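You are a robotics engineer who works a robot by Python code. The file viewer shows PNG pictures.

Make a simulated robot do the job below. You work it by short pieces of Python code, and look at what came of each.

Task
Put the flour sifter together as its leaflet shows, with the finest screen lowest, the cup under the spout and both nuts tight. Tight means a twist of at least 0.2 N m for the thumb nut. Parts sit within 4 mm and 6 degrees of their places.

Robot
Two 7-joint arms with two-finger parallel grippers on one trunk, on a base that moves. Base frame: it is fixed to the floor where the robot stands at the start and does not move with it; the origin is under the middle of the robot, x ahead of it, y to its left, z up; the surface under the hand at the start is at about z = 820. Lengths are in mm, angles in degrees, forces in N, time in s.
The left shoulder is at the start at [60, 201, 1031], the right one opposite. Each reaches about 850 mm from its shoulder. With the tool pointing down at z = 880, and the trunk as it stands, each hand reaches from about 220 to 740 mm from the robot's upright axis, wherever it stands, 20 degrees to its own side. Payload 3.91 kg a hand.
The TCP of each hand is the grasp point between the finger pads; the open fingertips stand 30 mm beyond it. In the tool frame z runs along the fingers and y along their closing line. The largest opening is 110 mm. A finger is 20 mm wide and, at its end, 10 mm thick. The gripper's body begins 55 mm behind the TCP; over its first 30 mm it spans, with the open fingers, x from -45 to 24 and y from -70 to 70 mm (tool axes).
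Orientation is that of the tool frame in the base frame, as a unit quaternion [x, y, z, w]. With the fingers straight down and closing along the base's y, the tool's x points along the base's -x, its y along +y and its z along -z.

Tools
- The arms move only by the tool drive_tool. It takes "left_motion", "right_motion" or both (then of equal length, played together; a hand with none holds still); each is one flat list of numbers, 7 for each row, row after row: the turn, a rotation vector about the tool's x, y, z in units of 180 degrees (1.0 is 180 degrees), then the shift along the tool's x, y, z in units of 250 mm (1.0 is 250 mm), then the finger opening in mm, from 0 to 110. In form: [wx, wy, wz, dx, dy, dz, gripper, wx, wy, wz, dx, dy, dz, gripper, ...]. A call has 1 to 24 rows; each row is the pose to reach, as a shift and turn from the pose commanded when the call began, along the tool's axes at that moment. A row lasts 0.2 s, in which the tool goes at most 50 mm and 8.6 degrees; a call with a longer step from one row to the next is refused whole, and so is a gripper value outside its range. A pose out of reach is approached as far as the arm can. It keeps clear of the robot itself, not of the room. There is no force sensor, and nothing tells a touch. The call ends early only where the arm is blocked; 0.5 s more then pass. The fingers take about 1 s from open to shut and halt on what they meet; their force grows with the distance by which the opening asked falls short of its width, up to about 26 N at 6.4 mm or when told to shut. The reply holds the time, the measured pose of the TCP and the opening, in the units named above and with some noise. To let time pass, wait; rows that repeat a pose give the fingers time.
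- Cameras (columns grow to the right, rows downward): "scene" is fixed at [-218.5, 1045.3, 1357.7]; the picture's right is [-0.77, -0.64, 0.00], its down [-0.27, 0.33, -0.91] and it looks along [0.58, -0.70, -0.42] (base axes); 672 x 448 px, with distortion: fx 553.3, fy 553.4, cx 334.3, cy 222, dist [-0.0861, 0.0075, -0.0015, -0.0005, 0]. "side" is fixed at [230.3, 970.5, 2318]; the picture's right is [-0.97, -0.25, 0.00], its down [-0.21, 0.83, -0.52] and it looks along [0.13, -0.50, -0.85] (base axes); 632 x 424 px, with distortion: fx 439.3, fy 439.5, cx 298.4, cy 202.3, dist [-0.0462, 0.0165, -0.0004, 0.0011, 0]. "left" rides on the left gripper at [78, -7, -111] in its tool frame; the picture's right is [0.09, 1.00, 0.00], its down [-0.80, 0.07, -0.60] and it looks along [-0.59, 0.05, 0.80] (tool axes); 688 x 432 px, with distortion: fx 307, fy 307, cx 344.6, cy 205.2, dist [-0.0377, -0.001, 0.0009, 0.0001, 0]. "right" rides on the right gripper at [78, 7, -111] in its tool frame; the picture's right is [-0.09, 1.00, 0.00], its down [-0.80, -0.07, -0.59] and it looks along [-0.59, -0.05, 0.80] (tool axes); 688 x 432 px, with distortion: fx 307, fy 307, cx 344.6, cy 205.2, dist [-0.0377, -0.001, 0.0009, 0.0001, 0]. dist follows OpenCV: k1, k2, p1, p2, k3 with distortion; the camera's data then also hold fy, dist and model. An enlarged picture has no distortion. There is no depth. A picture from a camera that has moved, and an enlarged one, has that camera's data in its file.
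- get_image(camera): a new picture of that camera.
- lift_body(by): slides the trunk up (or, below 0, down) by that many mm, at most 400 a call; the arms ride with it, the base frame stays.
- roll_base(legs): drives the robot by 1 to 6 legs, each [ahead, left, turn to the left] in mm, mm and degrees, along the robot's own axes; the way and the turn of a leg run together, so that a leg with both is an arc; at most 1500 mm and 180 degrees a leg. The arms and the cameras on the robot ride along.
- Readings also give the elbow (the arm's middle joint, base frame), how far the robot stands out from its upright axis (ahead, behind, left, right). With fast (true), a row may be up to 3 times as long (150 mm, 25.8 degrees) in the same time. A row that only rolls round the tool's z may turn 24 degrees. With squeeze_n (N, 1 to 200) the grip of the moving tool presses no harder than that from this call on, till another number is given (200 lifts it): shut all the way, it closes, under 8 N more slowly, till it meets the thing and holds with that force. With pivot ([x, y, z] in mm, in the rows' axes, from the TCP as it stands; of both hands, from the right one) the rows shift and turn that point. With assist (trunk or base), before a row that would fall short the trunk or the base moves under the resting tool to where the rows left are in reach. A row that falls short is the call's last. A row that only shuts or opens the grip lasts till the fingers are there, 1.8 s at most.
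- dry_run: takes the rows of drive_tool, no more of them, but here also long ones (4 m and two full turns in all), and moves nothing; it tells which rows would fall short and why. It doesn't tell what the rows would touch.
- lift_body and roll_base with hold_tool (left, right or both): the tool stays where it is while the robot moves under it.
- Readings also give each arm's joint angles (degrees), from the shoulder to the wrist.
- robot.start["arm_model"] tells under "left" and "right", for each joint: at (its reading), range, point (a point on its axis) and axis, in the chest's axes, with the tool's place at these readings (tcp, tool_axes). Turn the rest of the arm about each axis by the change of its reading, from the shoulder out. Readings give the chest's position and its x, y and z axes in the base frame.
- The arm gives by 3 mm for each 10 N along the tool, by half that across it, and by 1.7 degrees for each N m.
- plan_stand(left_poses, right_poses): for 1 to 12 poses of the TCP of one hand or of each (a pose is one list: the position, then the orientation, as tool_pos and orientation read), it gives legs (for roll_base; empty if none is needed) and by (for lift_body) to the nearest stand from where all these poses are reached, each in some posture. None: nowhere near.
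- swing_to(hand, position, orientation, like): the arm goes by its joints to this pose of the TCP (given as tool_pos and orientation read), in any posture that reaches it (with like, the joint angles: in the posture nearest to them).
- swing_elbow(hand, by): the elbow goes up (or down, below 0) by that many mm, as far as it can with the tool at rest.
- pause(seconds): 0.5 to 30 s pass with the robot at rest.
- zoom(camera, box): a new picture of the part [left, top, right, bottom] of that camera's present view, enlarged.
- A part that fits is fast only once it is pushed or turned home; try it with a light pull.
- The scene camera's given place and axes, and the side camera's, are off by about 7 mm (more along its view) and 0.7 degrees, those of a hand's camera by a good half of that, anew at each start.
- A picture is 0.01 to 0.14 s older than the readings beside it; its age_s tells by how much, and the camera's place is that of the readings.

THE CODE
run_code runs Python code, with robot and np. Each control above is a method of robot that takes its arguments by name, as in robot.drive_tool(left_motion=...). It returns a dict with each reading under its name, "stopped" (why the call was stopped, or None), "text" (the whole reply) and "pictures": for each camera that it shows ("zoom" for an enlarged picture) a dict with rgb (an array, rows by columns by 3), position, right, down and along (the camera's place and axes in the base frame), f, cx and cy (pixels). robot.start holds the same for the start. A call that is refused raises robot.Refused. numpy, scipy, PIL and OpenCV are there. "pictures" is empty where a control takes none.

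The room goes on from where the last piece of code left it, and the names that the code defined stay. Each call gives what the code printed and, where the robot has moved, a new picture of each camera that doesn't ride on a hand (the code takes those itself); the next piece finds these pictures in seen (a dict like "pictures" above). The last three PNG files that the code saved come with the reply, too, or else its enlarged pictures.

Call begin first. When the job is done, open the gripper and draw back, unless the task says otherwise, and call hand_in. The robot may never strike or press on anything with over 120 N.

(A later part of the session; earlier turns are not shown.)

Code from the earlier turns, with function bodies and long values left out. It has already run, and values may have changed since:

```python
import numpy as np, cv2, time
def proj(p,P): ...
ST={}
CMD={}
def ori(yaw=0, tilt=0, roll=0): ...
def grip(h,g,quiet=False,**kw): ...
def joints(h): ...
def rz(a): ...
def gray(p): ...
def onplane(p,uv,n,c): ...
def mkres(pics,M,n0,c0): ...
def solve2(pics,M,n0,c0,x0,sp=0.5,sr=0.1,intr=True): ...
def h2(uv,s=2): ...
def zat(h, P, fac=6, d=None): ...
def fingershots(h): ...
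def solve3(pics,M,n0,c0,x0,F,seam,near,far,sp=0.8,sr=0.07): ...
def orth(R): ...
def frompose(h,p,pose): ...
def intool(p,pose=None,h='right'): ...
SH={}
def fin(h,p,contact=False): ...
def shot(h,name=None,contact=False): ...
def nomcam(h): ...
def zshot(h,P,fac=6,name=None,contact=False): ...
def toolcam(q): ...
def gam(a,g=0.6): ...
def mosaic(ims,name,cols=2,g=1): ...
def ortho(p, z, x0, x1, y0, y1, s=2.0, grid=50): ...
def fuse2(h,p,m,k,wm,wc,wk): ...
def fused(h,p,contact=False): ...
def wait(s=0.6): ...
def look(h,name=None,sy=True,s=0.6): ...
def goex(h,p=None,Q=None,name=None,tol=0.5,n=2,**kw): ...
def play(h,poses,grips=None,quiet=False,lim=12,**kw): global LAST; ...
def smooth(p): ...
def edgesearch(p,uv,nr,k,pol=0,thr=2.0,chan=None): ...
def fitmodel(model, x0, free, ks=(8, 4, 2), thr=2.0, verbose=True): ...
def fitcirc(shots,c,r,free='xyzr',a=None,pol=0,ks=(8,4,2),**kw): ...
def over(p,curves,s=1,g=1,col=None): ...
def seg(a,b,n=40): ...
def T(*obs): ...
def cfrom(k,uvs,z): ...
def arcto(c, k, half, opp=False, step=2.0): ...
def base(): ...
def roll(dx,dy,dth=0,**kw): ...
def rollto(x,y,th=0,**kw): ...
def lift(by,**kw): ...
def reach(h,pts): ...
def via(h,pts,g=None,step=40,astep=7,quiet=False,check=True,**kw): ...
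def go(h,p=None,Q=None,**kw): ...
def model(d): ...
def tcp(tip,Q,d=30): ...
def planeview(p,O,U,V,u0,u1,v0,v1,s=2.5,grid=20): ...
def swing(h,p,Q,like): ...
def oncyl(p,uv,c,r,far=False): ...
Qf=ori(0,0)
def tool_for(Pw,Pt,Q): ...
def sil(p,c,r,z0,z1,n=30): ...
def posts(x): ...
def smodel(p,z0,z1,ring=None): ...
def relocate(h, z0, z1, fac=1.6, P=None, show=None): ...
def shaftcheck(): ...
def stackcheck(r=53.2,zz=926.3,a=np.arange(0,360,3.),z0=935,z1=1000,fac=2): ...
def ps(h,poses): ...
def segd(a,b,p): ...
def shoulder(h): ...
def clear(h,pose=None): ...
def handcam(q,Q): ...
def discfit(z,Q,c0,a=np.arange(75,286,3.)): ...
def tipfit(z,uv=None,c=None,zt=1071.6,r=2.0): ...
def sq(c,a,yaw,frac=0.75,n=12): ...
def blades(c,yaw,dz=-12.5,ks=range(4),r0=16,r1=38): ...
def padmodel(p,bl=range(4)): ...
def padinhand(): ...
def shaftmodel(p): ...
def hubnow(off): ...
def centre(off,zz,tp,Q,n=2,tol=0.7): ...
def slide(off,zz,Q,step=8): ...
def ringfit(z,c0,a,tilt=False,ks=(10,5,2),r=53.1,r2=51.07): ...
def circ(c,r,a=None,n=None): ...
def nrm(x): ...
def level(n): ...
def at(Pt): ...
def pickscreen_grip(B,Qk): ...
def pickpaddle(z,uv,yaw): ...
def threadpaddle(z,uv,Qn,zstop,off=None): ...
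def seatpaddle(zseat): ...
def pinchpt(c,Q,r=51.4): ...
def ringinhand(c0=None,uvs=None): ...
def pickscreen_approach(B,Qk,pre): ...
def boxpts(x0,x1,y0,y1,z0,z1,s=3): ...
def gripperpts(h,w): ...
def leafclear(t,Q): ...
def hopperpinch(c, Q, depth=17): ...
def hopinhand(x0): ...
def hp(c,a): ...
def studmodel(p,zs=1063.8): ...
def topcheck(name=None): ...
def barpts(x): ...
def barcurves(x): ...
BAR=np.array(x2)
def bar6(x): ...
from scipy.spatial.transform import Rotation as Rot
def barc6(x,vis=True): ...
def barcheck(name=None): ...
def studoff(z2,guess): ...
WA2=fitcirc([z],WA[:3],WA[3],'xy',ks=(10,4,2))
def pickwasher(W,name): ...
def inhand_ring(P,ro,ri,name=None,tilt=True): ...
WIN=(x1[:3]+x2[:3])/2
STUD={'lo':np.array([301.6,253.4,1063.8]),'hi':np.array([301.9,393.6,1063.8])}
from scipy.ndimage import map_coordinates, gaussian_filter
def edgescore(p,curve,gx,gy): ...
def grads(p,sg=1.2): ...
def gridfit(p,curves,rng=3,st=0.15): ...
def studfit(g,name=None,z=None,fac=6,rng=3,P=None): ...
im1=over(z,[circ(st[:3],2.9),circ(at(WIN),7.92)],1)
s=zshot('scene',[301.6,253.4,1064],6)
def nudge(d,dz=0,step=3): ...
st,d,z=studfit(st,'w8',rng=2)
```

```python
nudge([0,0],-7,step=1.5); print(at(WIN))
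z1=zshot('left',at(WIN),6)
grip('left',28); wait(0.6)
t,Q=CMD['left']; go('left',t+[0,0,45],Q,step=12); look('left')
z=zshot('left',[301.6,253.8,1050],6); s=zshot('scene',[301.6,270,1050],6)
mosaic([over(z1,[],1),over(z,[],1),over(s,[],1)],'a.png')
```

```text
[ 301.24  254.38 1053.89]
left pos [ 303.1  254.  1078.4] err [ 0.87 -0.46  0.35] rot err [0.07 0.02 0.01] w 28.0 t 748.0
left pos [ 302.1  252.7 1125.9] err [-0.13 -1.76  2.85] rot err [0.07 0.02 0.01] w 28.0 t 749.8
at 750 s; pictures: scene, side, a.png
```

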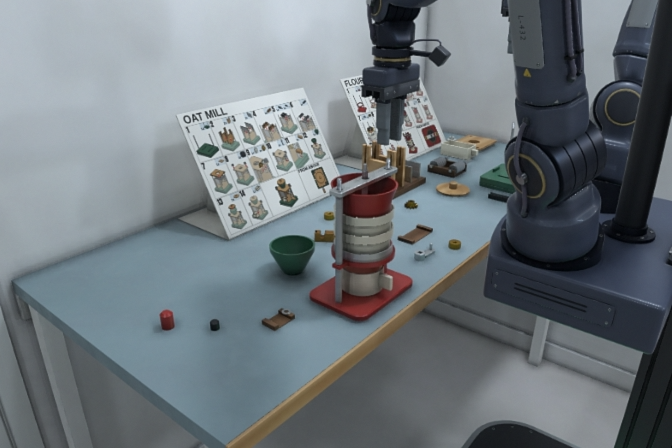

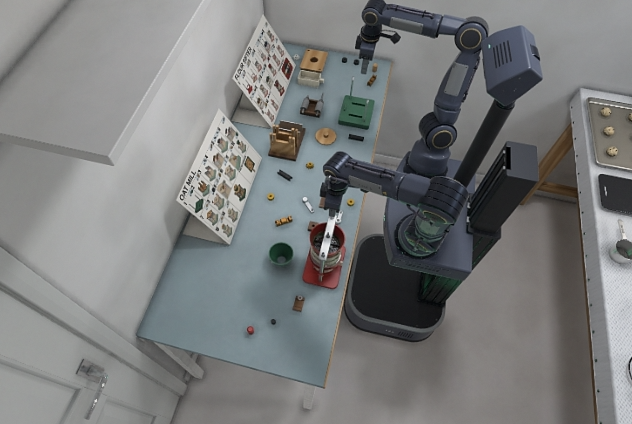

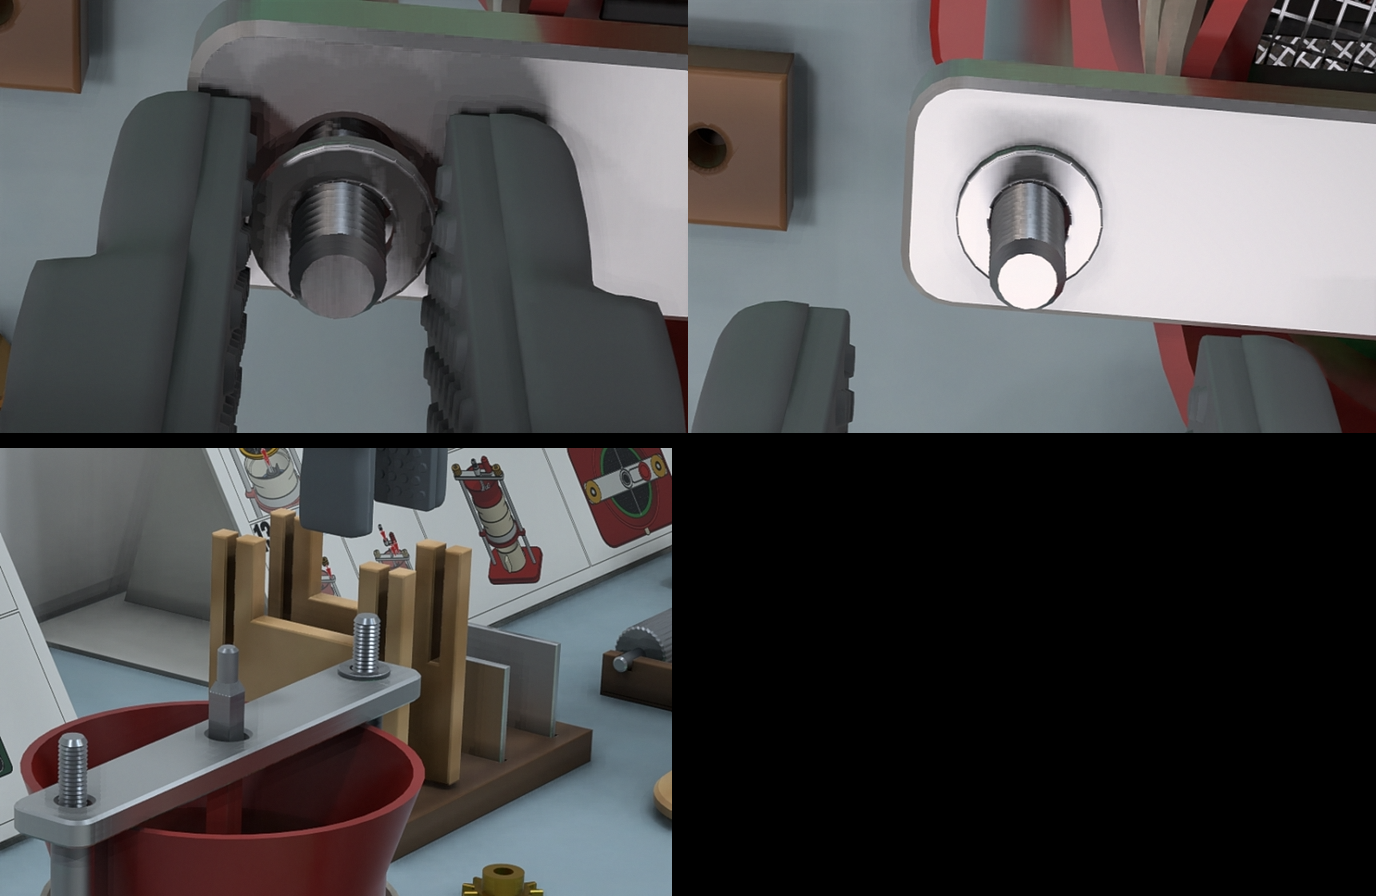

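```python
via('left',[([302,254,1140],Qf),([380,490,1140],Qf),([375,488,900],Qf),([WA2[0],WA2[1],880],Qf)],g=28,step=35); look('left'); clear('left')
clear('left',([WA2[0],WA2[1],855],Qf))
z=zshot('left',WA2[:3],4); W=fitcirc([z],WA2[:3],7.92,'xy',ks=(14,6,2))
s=zshot('scene',[330,440,980],2.2)
mosaic([over(z,[circ(W[:3],7.92)],1),over(s,[],1)],'a.png')
```

```text
left pos [358.9 474.1 879.4] err [ 4.02  1.25 -0.6 ] rot err [ 0.   -0.34 -0.23] w 28.0 t 754.4
left arm clearance to posts 47 elbow [ 211.3  411.5 1357.1]
left arm clearance to posts 36 elbow [ 222.77  418.56 1341.39]
fit [355.67 473.24 830.58   7.92] inl 115 / 120 med 0.21
at 755 s; pictures: scene, side, a.png
```

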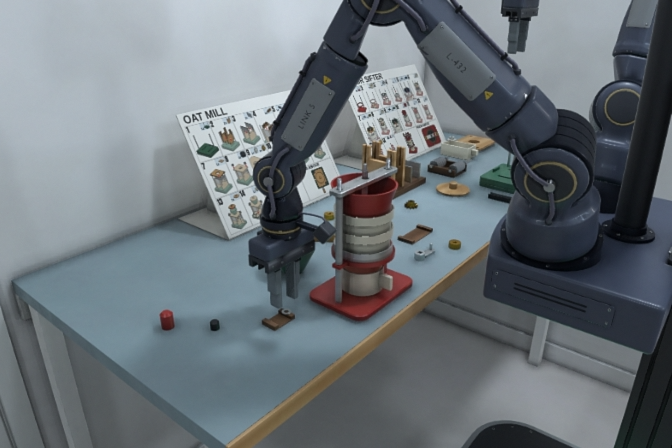

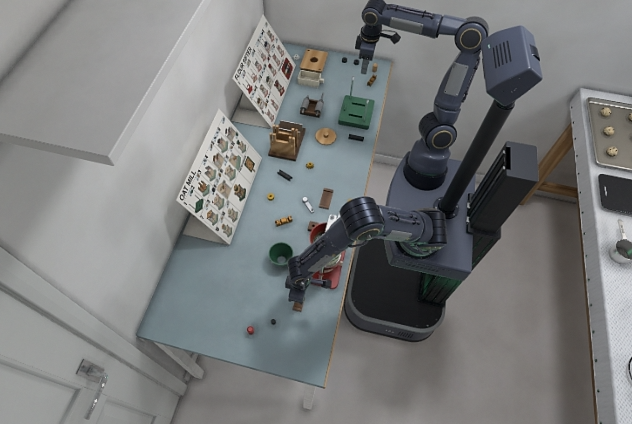

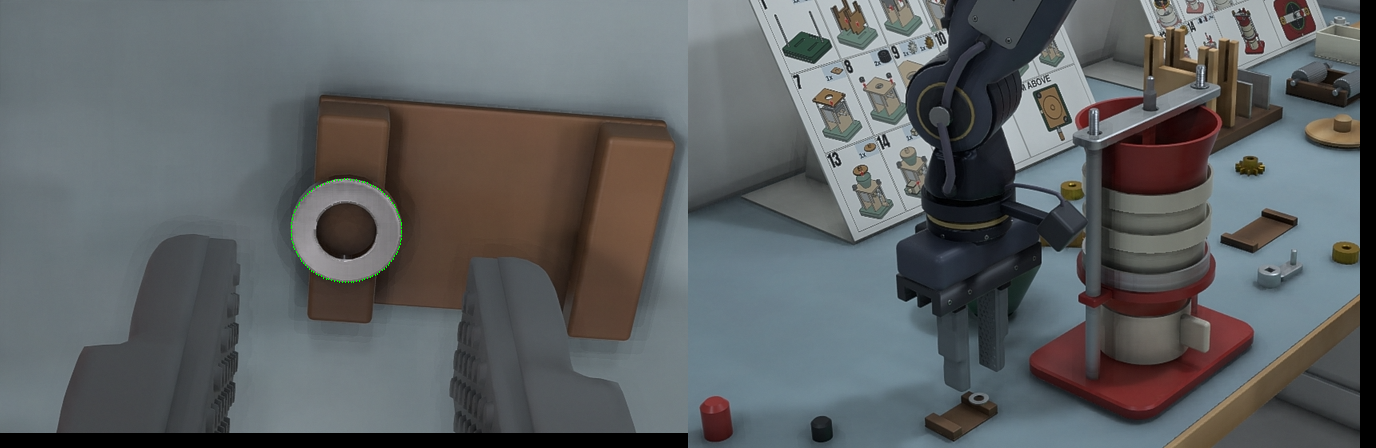

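```python
W=pickwasher(W,'w9')
```

```text
left pos [355.  474.3 866.8] err [-0.67  1.06 -1.2 ] rot err [-0.11  0.34 -0.23] w 28.0 t 755.7
fit [354.41 472.94 830.58   7.92] inl 118 / 120 med 0.25
left pos [355.3 472.  854.4] err [ 0.89 -0.94 -0.9 ] rot err [-0.11 -0.34  0.34] w 28.0 t 757.2
tool [354.62 472.93 854.93]
fit [354.44 472.96 830.58   7.92] inl 114 / 120 med 0.20
washer in tool [ 0.26  0.08 24.34]
at 758 s; pictures: scene, side, a.png
```

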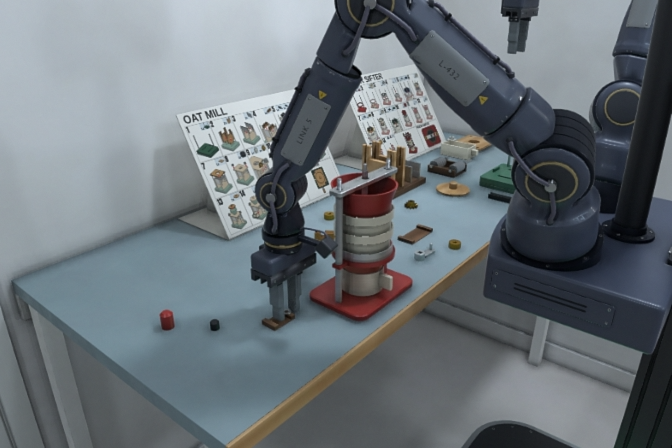

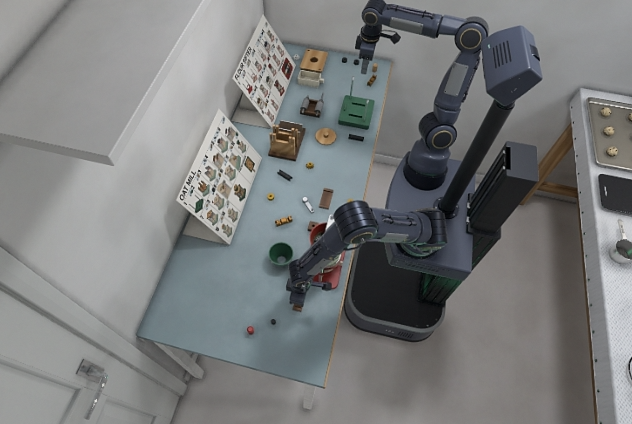

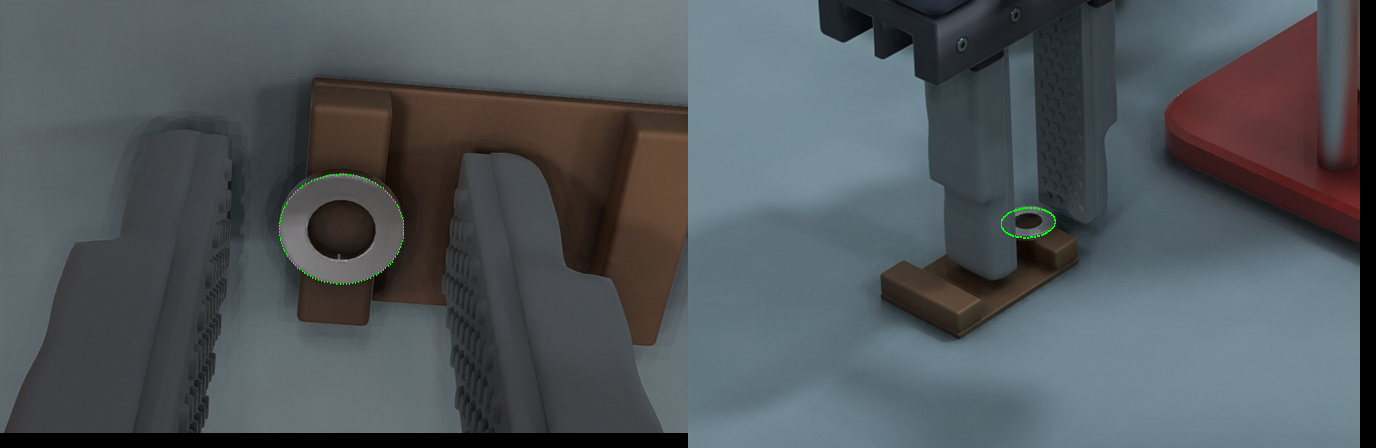

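```python
grip('left',0,squeeze_n=12); t,Q=CMD['left']
go('left',t+[0,0,25],Q,step=8)
x1,x2,im=inhand_ring([0.3,0.0,24.3],7.92,4.4,'w10')
print(ST['left_opening'] if 'left_opening' in ST else '')
assert abs(x2[3])<5 and np.linalg.norm(x2[:3]-[0.3,0,24.3])<2.5
WIN=(x1[:3]+x2[:3])/2
via('left',[([375,490,900],Qf),([378,490,1130],Qf),([303,394,1130],Qf),(tool_for([301.7,394,1087],WIN,Qf),Qf)],step=35); look('left'); joints('left')
st,d,z=studfit([301.7,394],'w11')
s=zshot('scene',[301.6,393.4,1070],6)
mosaic([im,over(z,[circ(st[:3],2.9),circ(at(WIN),7.92)],1),over(s,[circ(at(WIN),7.92),circ(st[:3],2.9)],1)],'a.png')
```

```text
left pos [356.1 472.7 855.6] err [ 1.48 -0.23  0.67] rot err [-0.03  0.08  0.03] w 15.3 t 759.2
left pos [356.5 472.6 880.7] err [ 1.88 -0.33  0.77] rot err [-0.03  0.19  0.03] w 14.9 t 760.4
fit [ 0.4  -0.03 24.3   0.  ] inl 181 / 240 med 0.47
fit [ 0.46 -0.03 24.19  0.87] inl 181 / 240 med 0.36

left pos [ 301.5  395.5 1113.1] err [-0.63  1.47  1.86] rot err [ 0.11 -0.11 -0.23] w 14.9 t 764.1
left [-6.7, 1.9, -16.7, 110.7, -21.2, 65.3, -2.3] elbow [17.5, 384.8, 1447.6] chest [-50.5, 66.9, 1129.9]
grid d -0.0 0.75 score 2.68 next 1.51
fit [ 301.87  394.75 1063.8     2.9 ] inl 70 / 120 med 0.47
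stud-part [ 2.43 -0.55] part top z 1088.1872197955895
at 765 s; pictures: scene, side, a.png
```

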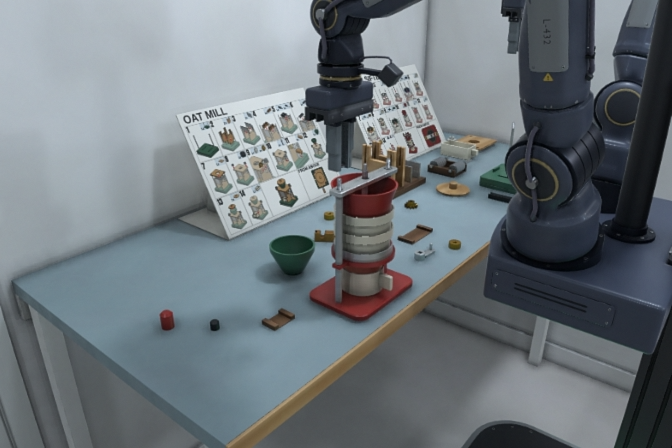

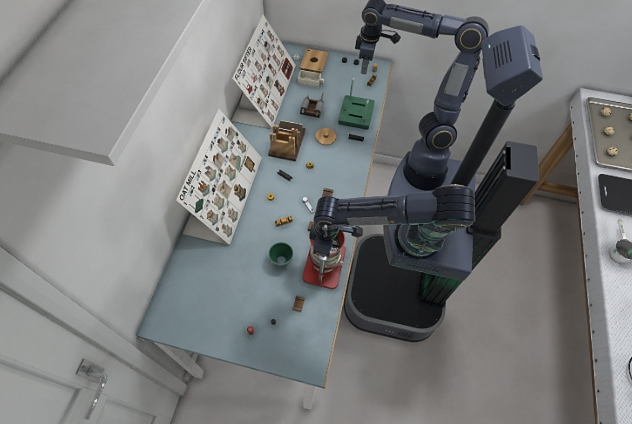

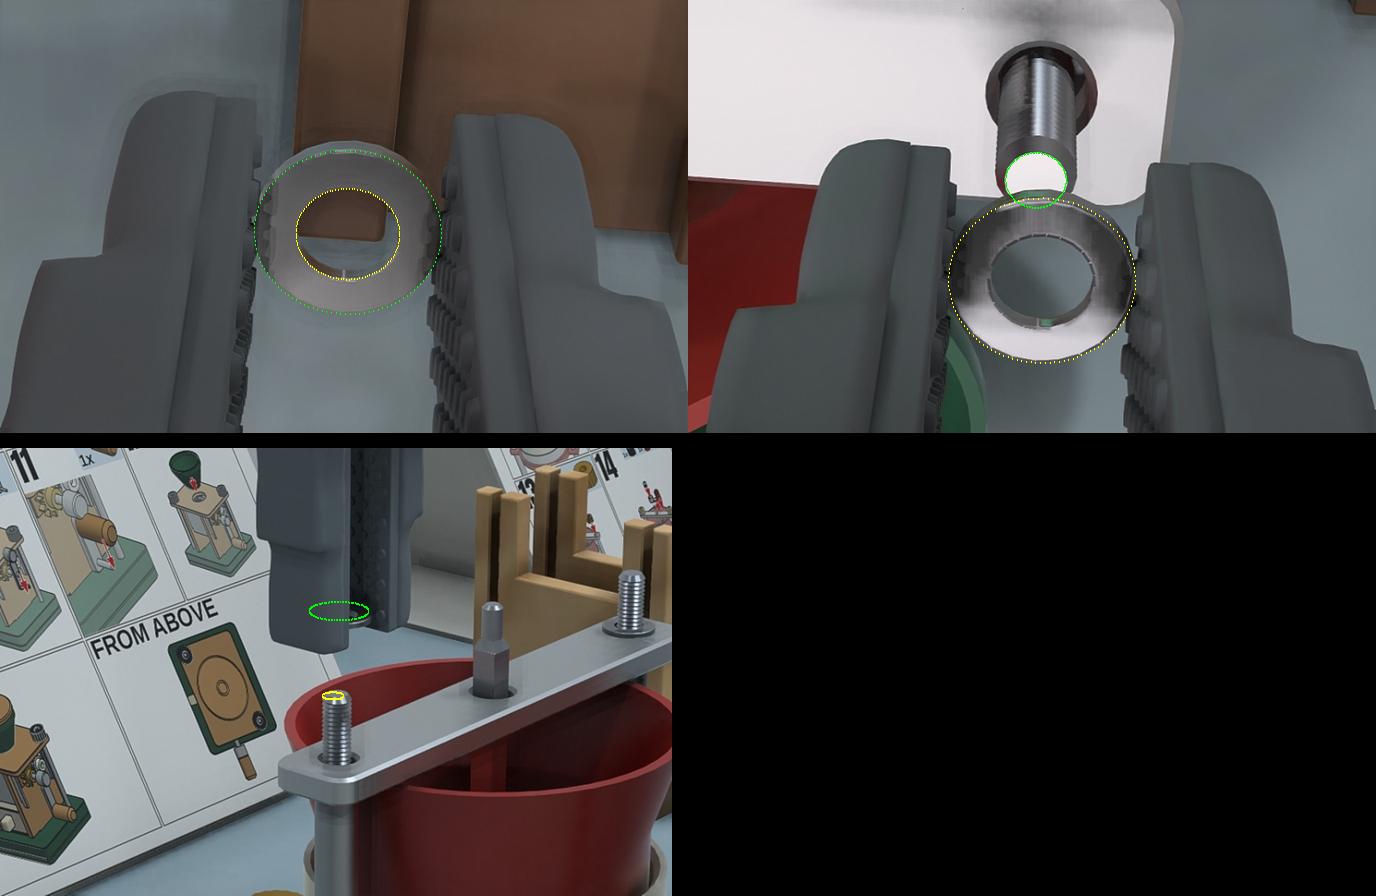

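```python
go('left',tool_for([st[0]-0.6,st[1],1069.5],WIN,Qf),Qf,step=6); look('left')
st,d,z=studfit(st,'w12')
s=zshot('scene',[301.6,393.4,1064],6)
mosaic([over(z,[circ(st[:3],2.9),circ(at(WIN),7.92)],1),over(s,[circ(at(WIN),7.92),circ(st[:3],2.9)],1)],'a.png')
```

```text
left pos [ 303.5  393.2 1092.5] err [ 1.8  -1.58 -1.24] rot err [ 0.11 -0.23 -0.23] w 14.9 t 765.7
grid d 1.05 -0.0 score 1.85 next 1.35
fit [ 302.91  394.68 1063.8     2.9 ] inl 65 / 120 med 0.36
stud-part [-0.83 -0.38] part top z 1068.7658423309047
at 766 s; pictures: scene, side, a.png
```

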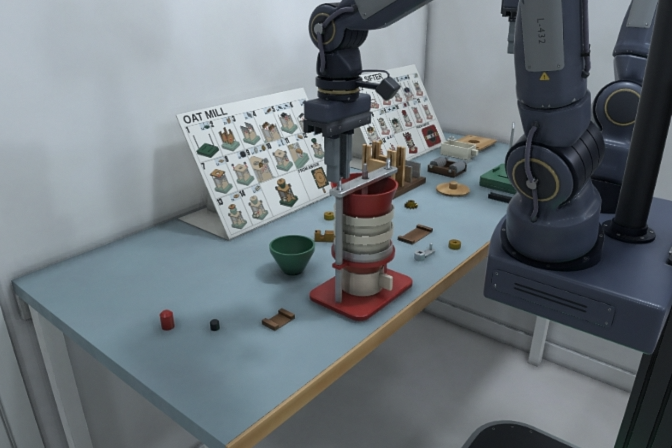

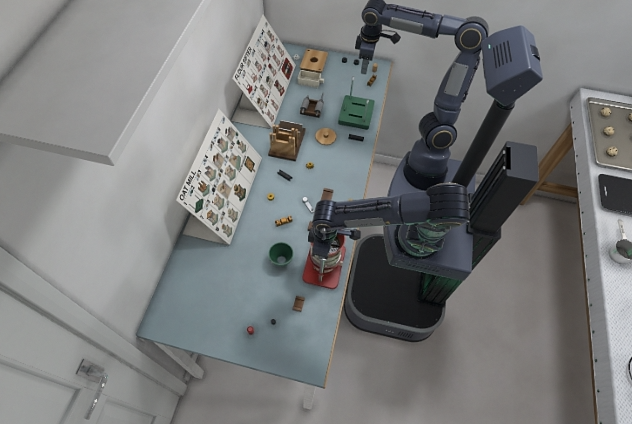

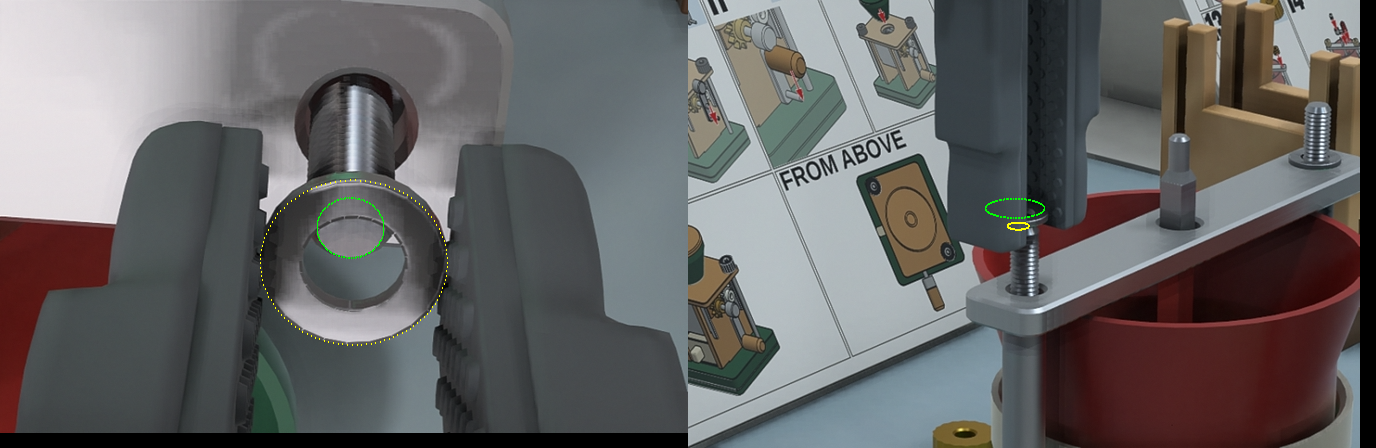

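```python
def bardepth(end,fac=3.0):
    # height error of the hand, from the bar's size in the hand picture
    sg=1 if end=='hi' else -1
    z=zshot('left',[301.7,323.6+sg*45,1046],fac)
    def cv(x):
        c=np.array(x[:3]);R=rz(x[3]);w,L,rc,re,s=BAR[4:9]
        e=[circ([0,0,0],rc),seg([w,-L+8,0],[w,L-8,0],120),seg([-w,-L+8,0],[-w,L-8,0],120),seg([-w+5,sg*L,0],[w-5,sg*L,0],20)]
        return [c+R.apply(k) for k in e]
    x=fitmodel(lambda x:[(z,k,0) for k in cv(x)],[301.7,323.8,1046,-0.1],[0,1,2,3],ks=(6,3,2))
    return x,over(z,cv(x),1)
nudge([-1.2,-0.3],0.5)
st,d,z=studfit(st,'w13',rng=2)
s=zshot('scene',[301.6,393.4,1064],6)
mosaic([over(z,[circ(st[:3],2.9),circ(at(WIN),7.92)],1),over(s,[circ(at(WIN),7.92),circ(st[:3],2.9)],1)],'a.png')
```

```text
grid d -0.05 -0.5 score 2.25 next 1.61
fit [ 302.88  394.12 1063.8     2.9 ] inl 67 / 120 med 0.46
stud-part [0.66 0.14] part top z 1069.7913262110606
at 767 s; pictures: scene, side, a.png
```

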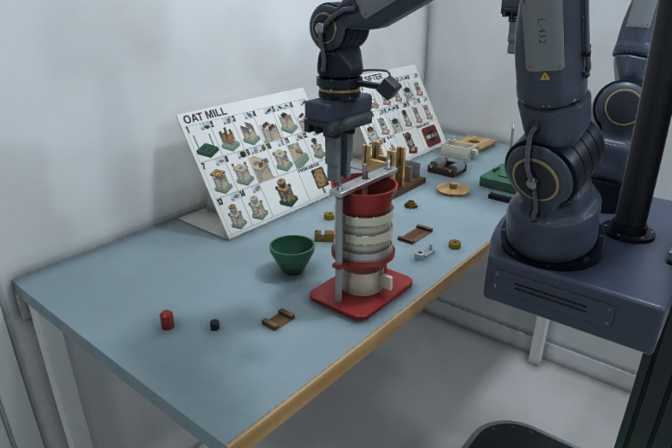

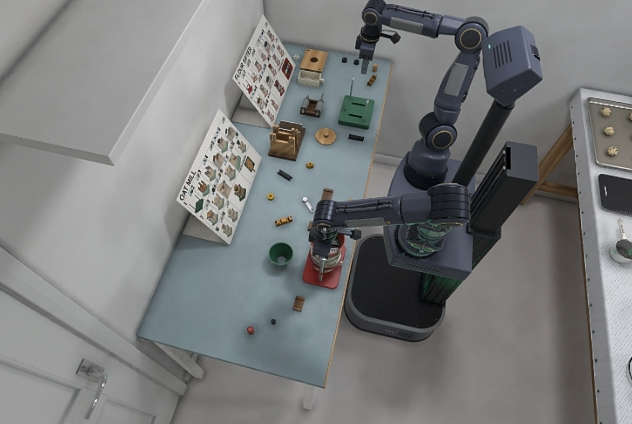

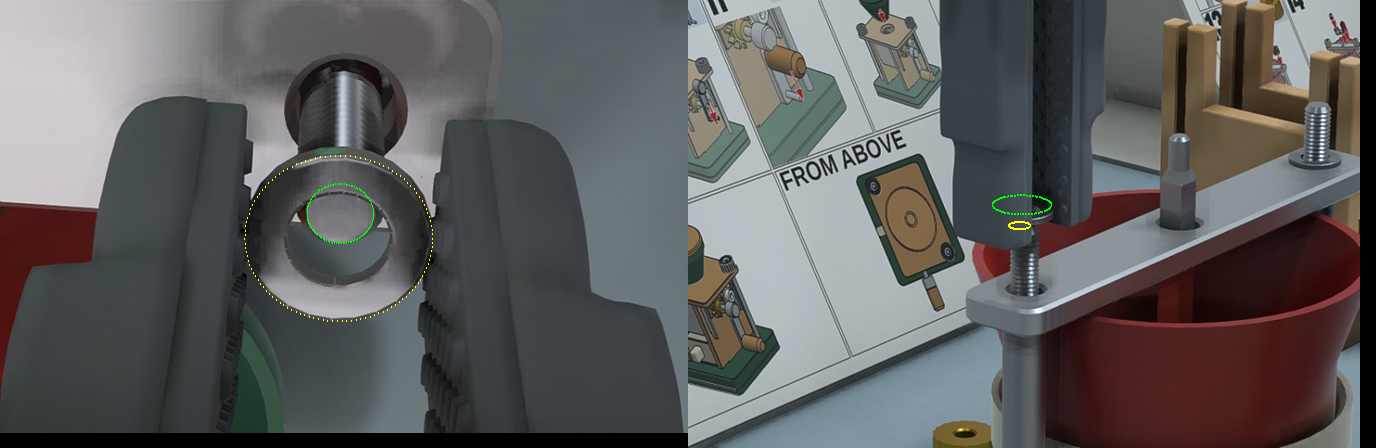

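```python
nudge([0,0],-7,step=1.5)
st,d,z=studfit(st,'w14',rng=2)
s=zshot('scene',[301.6,393.4,1064],6)
mosaic([over(z,[circ(st[:3],2.9),circ(at(WIN),7.92)],1),over(s,[circ(at(WIN),7.92),circ(st[:3],2.9)],1)],'a.png')
```

```text
grid d -0.95 -0.35 score 2.91 next 1.31
fit [ 301.9   393.69 1063.8     2.9 ] inl 67 / 120 med 0.61
stud-part [0.86 0.56] part top z 1061.2649705331812
at 769 s; pictures: scene, side, a.png
```

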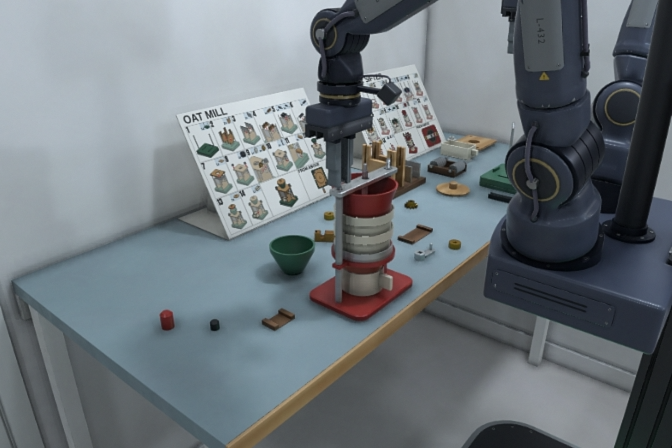

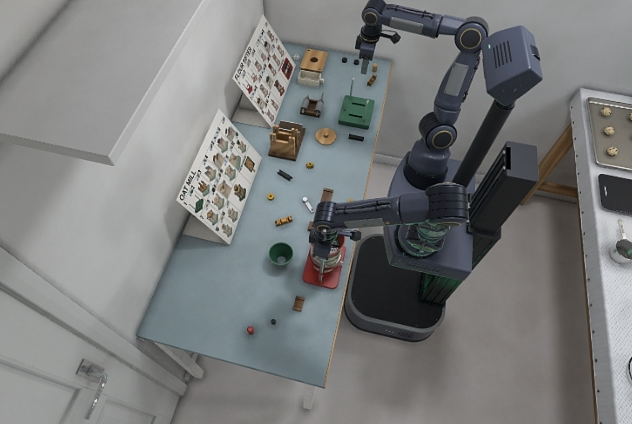

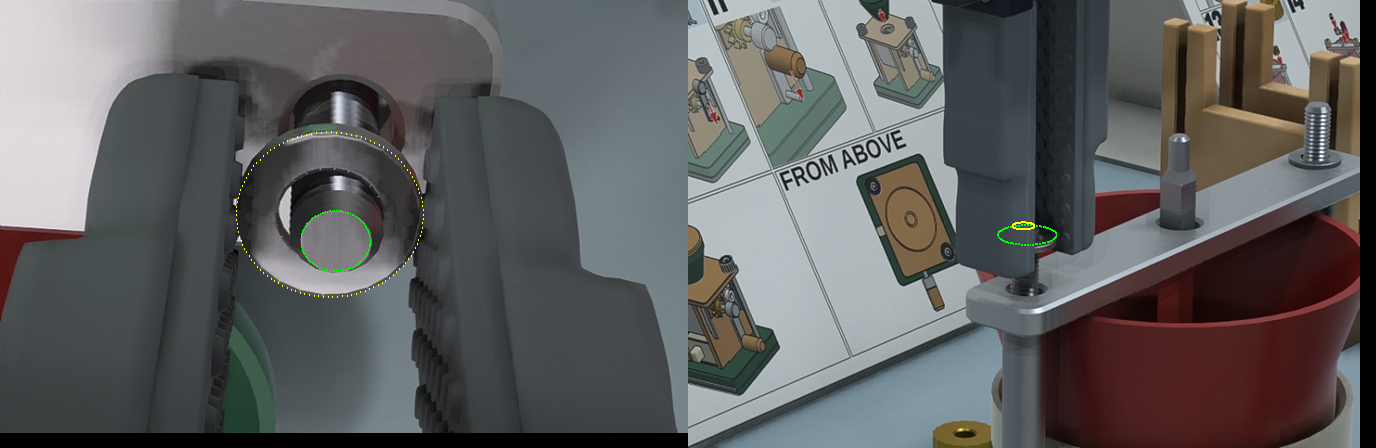

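```python
nudge([0.2,0.4],-6,step=1.5); print(at(WIN))
grip('left',28); wait(0.6)
t,Q=CMD['left']; go('left',t+[0,0,50],Q,step=12); look('left')
z=zshot('left',[301.6,393.8,1050],6); s=zshot('scene',[301.6,323,1050],5)
mosaic([over(z,[],1),over(s,[],1)],'a.png')
```

```text
[ 301.85  393.38 1055.59]
left pos [ 302.2  393.5 1079.6] err [-0.03  0.12 -0.24] rot err [-0.06  0.12  0.19] w 28.3 t 772.1
left pos [ 302.5  392.9 1129.6] err [ 0.27 -0.48 -0.24] rot err [-0.06  0.01  0.19] w 28.3 t 774.2
at 775 s; pictures: scene, side, a.png
```

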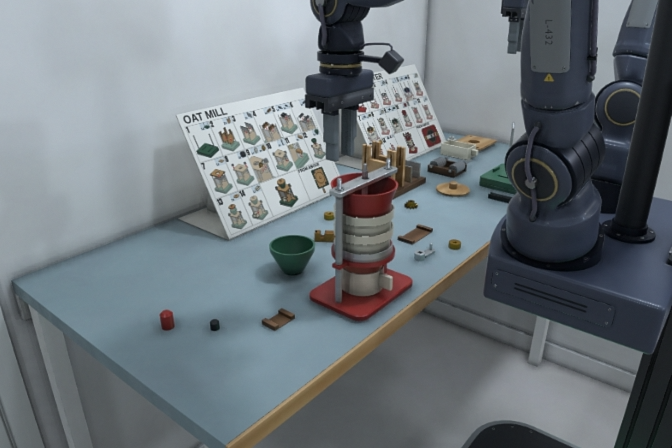

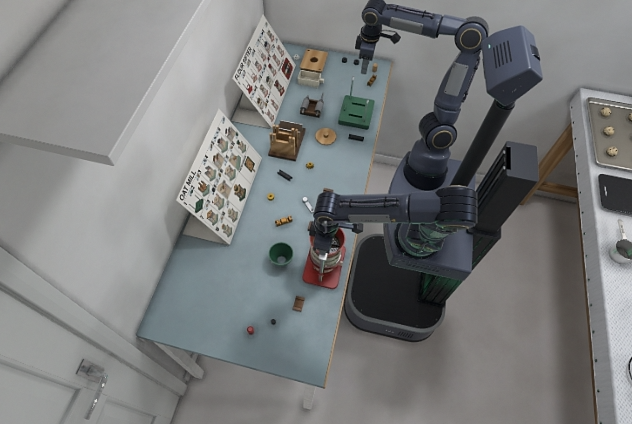

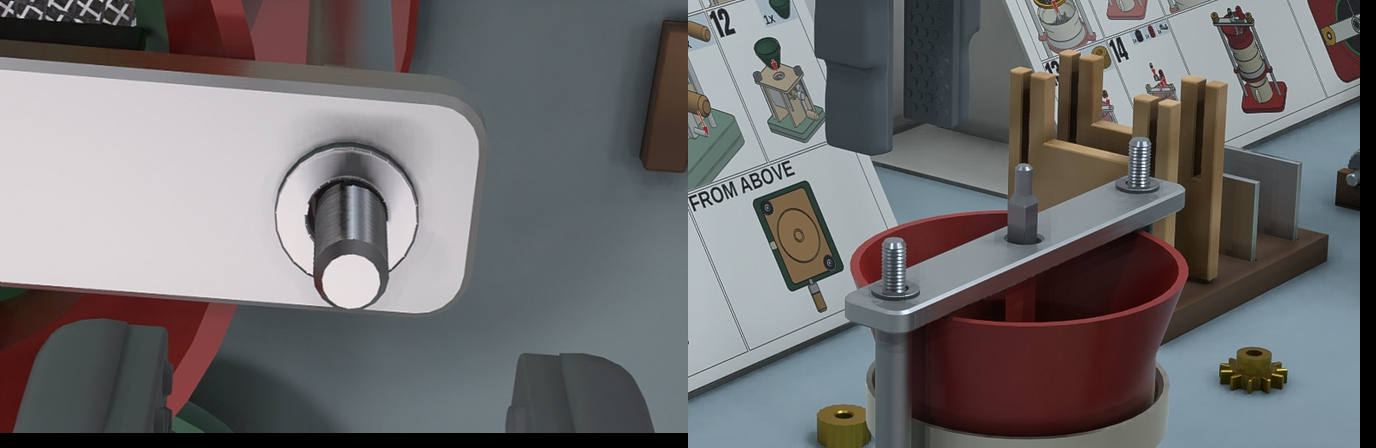

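```python
am=robot.start['arm_model']['left']
js=am['joints'] if isinstance(am,dict) and 'joints' in am else am
print(js if not isinstance(js,list) else [j['range'] for j in js])
s=zshot('scene',[301.8,393.6,1054],6); im=s['rgb']
from PIL import Image
Image.fromarray(im[164:284,276:396]).resize((840,840),Image.BICUBIC).save('b.png')
via('left',[([302,394,1150],Qf),([280,150,1150],ori(45,0)),([259,60,1100],ori(80,0)),([259,55,920],ori(80,0))],g=44,step=35); look('left'); joints('left')
z=zshot('left',[259,43,832],4,'n1'); s=zshot('scene',[259,43,832],6,'n1s')
mosaic([over(z,[],1),over(s,[],1)],'a.png')
```

```text
{'at': [25.59, 10.63, -4.3, 70.36, -16.53, 88.82, -30.9], 'range': [[-129.0, 129.0], [-84.0, 118.0], [-147.0, 147.0], [2.0, 152.0], [-164.0, 164.0], [-115.0, 115.0], [-172.0, 172.0]], 'point': [[58.7, 145.2, -150.7], [58.5, 200.2, 0.6], [75.3, 241.8, 91.5], [114.3, 339.0, 303.6], [200.0, 390.3, 301.8], [382.0, 499.2, 297.9], [382.1, 499.3, 227.9]], 'axis': [[-0.0013, 0.3418, 0.9398], [-0.4315, 0.8476, -0.3089], [-0.165, -0.4108, -0.8967], [-0.4968, 0.82, -0.2842], [-0.858, -0.5134, 0.0183], [-0.5135, 0.8581, 0.0002], [-0.0019, -0.0014, 1.0]], 'slides': [False, False, False, False, False, False, False], 'tcp': [382.4, 499.5, 92.9], 'tool_axes': [[-1.0, 0.0001, -0.0019], [0.0001, 1.0, 0.0014], [0.0019, 0.0014, -1.0]]}
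left pos [260.6  56.1 919.2] err [ 1.6  1.1 -0.8] rot err [ 0.24 -0.1   0.02] w 44.2 t 779.0
left [-44.2, 48.3, -6.5, 119.0, -23.6, 27.7, 140.9] elbow [188.9, 180.9, 1401.0] chest [-50.6, 66.5, 1130.5]
at 780 s; pictures: scene, side, b.png, a.png
```

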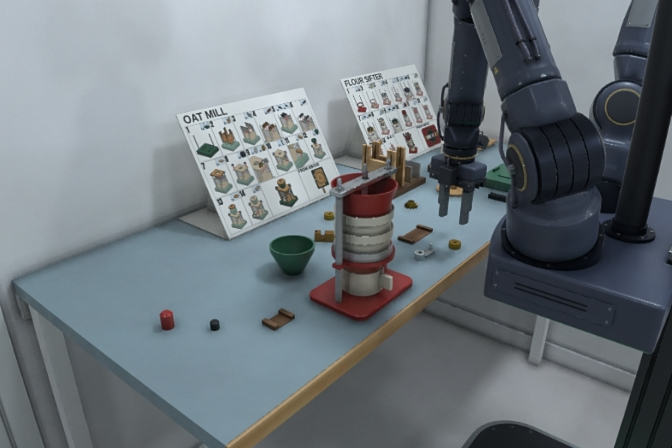

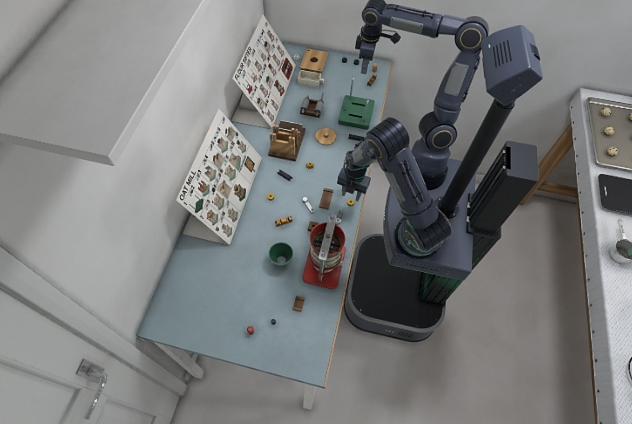

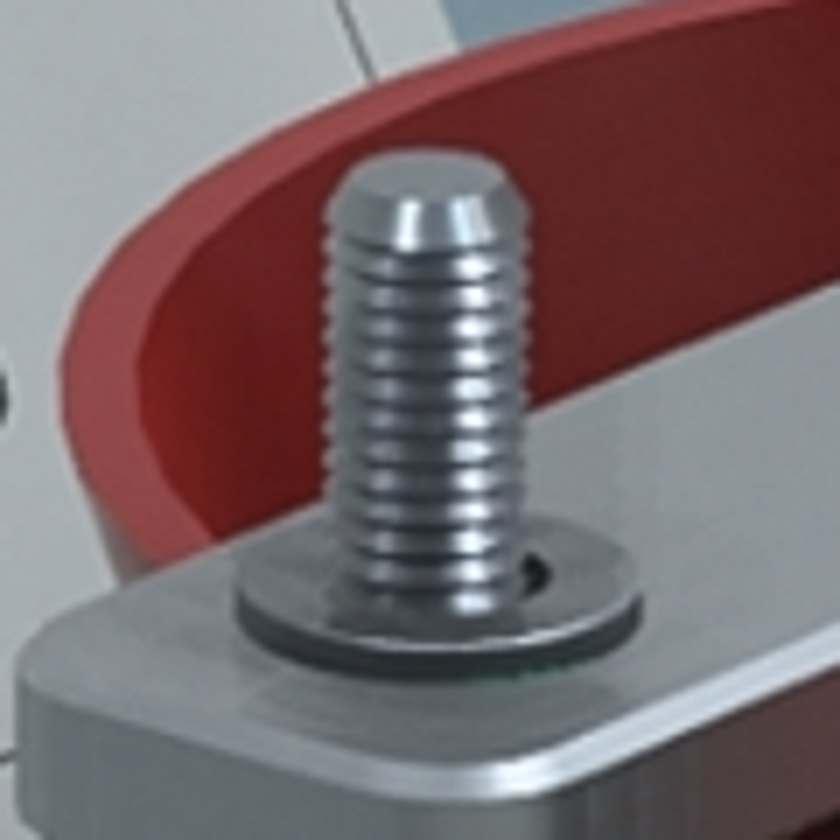

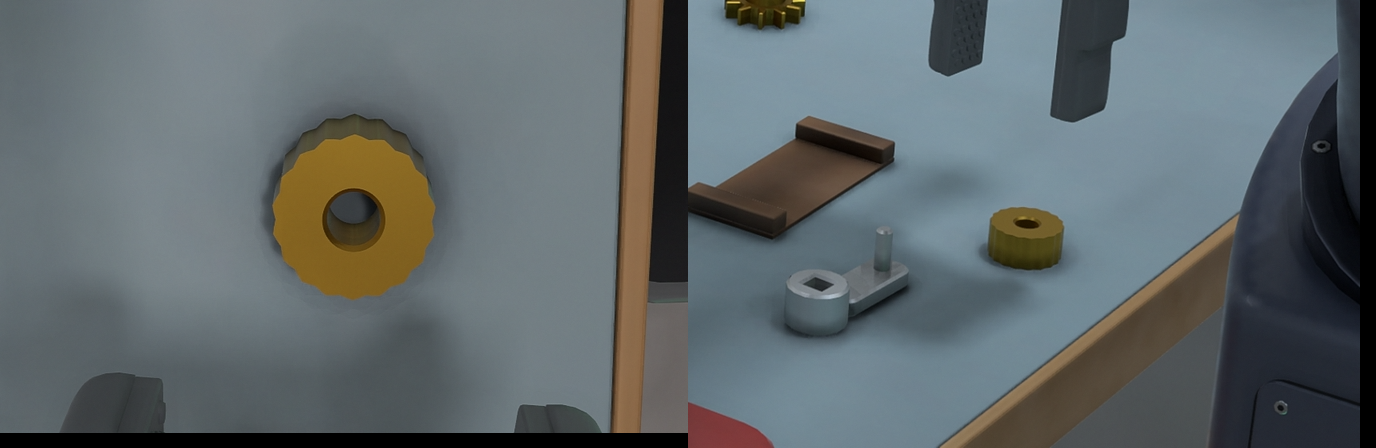

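```python
z=SH['n1'];s=SH['n1s']
A=T((z,(353.5,219.5)),(s,(339,222)))[0]; print(A)
N1=fitcirc([z,s],A,5.1,'xyzr',ks=(4,2)); print(fitcirc([z],N1[:3],12.8,'xyr',ks=(4,3)))
Qn=ori(80,0)
def picknut(N,Qn,name):
    go('left',[N[0],N[1],872],Qn,g=40,step=12); look('left')
    z=zshot('left',N[:3],4); c=np.array(N[:3])+gridfit(z,[circ(N[:3],N[3],np.arange(0,360,6.))],2.5,0.2); N=fitcirc([z],c,N[3],'xy',ks=(3,2))
    go('left',[N[0],N[1],854],Qn,step=5); look('left'); t,Q=CMD['left']; print('tool',t)
    z=zshot('left',N[:3],4,name); c=np.array(N[:3])+gridfit(z,[circ(N[:3],N[3],np.arange(0,360,6.))],2.5,0.2); N=fitcirc([z],c,N[3],'xy',ks=(3,2))
    print('nut in tool',Q.inv().apply(N[:3]-t))
    s=zshot('scene',N[:3],6)
    mosaic([over(z,[circ(N[:3],N[3]),circ(N[:3],13)],1),over(s,[circ(N[:3],13)],1)],'a.png')
    return N
N1=picknut(N1,Qn,'n2')
```

```text
[257.25  43.06 832.97]
fit [256.95  43.07 832.76   5.17] inl 164 / 240 med 0.14
fit [256.95  43.03 832.76  13.11] inl 58 / 120 med 1.07
[256.95  43.03 832.76  13.11]
left pos [259.   41.9 872.5] err [ 2.05 -1.17  0.5 ] rot err [ 0.24 -0.1  -0.14] w 40.0 t 781.6
grid d 0.3 -0.9 score 2.55 next 1.47
fit [257.26  42.22 832.76   5.17] inl 107 / 120 med 0.06
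left pos [257.6  44.2 853.5] err [ 0.34  1.98 -0.5 ] rot err [-0.32  0.03 -0.07] w 40.0 t 783.3
tool [256.25  43.14 853.68]
grid d -0.5 0.5 score 2.31 next 1.32
fit [256.82  42.68 832.76   5.17] inl 107 / 120 med 0.09
nut in tool [ 0.21 -0.65 20.92]
at 784 s; pictures: scene, side, a.png
```

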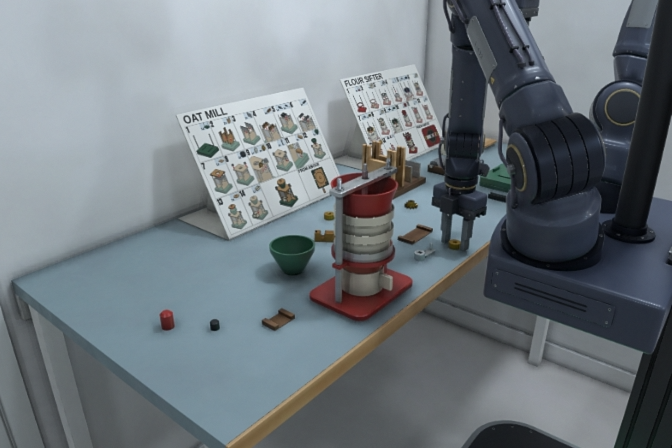

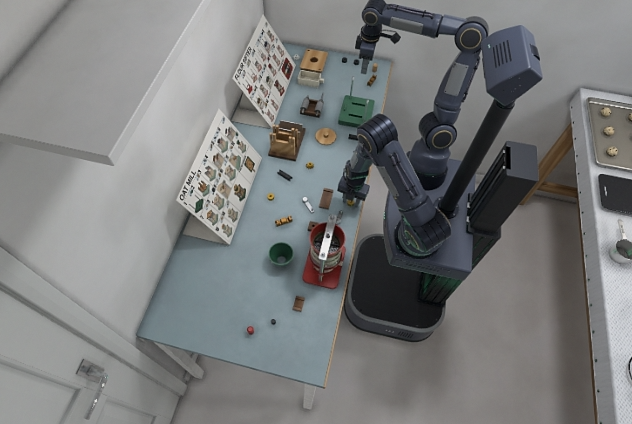

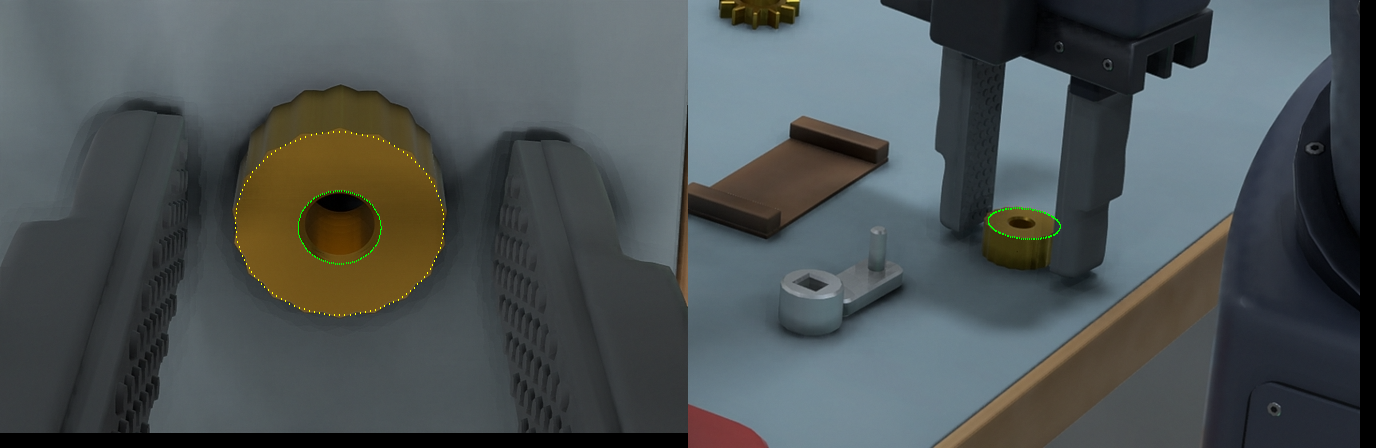

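```python
grip('left',0,squeeze_n=15); t,Q=CMD['left']
go('left',t+[0,0,25],Q,step=8)
def nut_inhand(P,name=None):
    look('left'); z=zshot('left',at(P),5,name); t,Q=z['tool']
    def cv(x):
        n=Q.apply(Rot.from_euler('y',x[3],degrees=True).apply([0,0,1])); c=t+Q.apply(x[:3])
        return [circ(c,5.17,n=n),circ(c,13.1,n=n)]
    x=fitmodel(lambda x:[(z,k,0) for k in cv(x)[:1]],[*P,0],[0,1],ks=(10,6,3))
    x2=fitmodel(lambda x:[(z,k,0) for k in cv(x)[:1]],x,[0,1,3],ks=(3,2))
    return np.array(x),np.array(x2),over(z,cv(x),1)
x1,x2,im=nut_inhand([0.2,0,20.9],'n3')
s=zshot('scene',at(x1[:3]),6)
mosaic([im,over(s,[circ(at(x1[:3]),13),circ(at(x1[:3]+[0,0,12]),13)],1)],'a.png')
```

```text
left pos [258.   44.4 854.6] err [1.75 1.26 0.92] rot err [ 0.16  0.14 -0.02] w 26.0 t 785.7
left pos [257.3  43.8 879. ] err [1.05 0.66 0.32] rot err [ 0.    0.16 -0.1 ] w 25.9 t 786.9
fit [ 0.39 -0.04 20.9   0.  ] inl 109 / 120 med 0.06
fit [ 0.39 -0.04 20.9  -0.1 ] inl 110 / 120 med 0.05
at 788 s; pictures: scene, side, a.png
```

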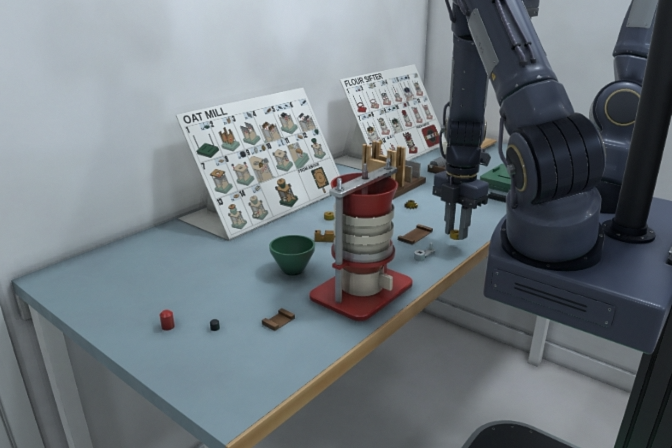

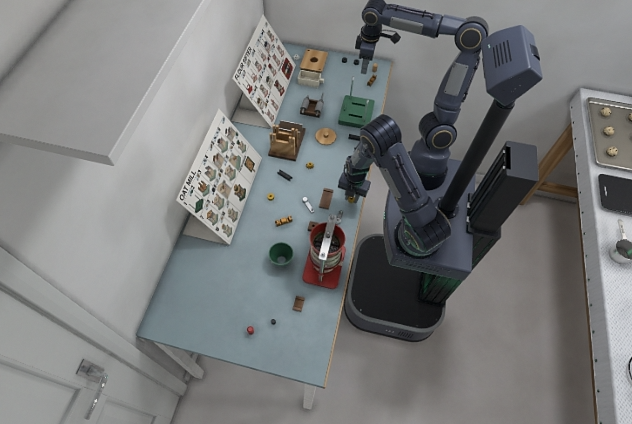

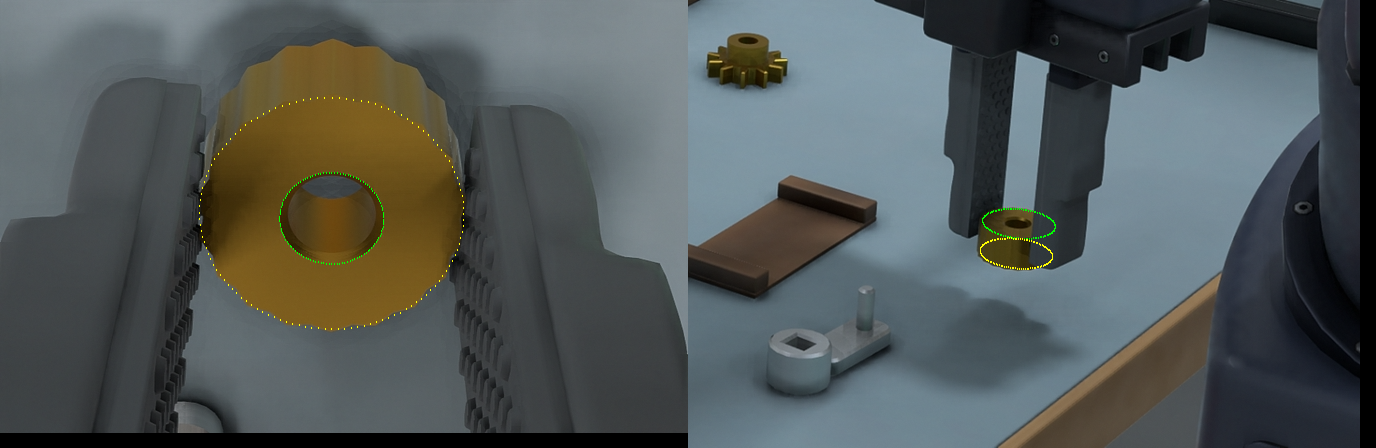

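```python
NIN=x1[:3].copy(); NB=NIN+[0,0,12]
Qs=ori(125,0)
t,Q=CMD['left']
via('left',[([262,50,1150],Qn),([290,200,1150],ori(95,0)),([302,254,1150],Qs),(tool_for([301.6,254,1095],NB,Qs),Qs)],step=35); look('left'); joints('left')
st,d,z=studfit([301.6,254],'n4',fac=4.5,P=NB)
s=zshot('scene',[301.6,253.4,1075],6,'n4s')
mosaic([over(z,[circ(st[:3],2.9),circ(at(NIN),5.17)],1),over(s,[circ(at(NIN),13),circ(at(NB),13),circ(st[:3],2.9)],1)],'a.png')
```

```text
left pos [ 299.3  254.1 1130.5] err [-2.04 -0.2   2.6 ] rot err [ 0.2  -0.36  0.08] w 25.9 t 791.9
left [-30.1, 5.2, -14.0, 113.5, -19.8, 68.1, 149.0] elbow [29.1, 370.8, 1450.7] chest [-50.5, 67.4, 1130.1]
grid d -0.75 0.3 score 1.54 next 1.13
fit [ 300.86  254.27 1063.8     2.9 ] inl 88 / 120 med 0.33
stud-part [1.57 0.37] part top z 1098.222987902036
at 792 s; pictures: scene, side, a.png
```

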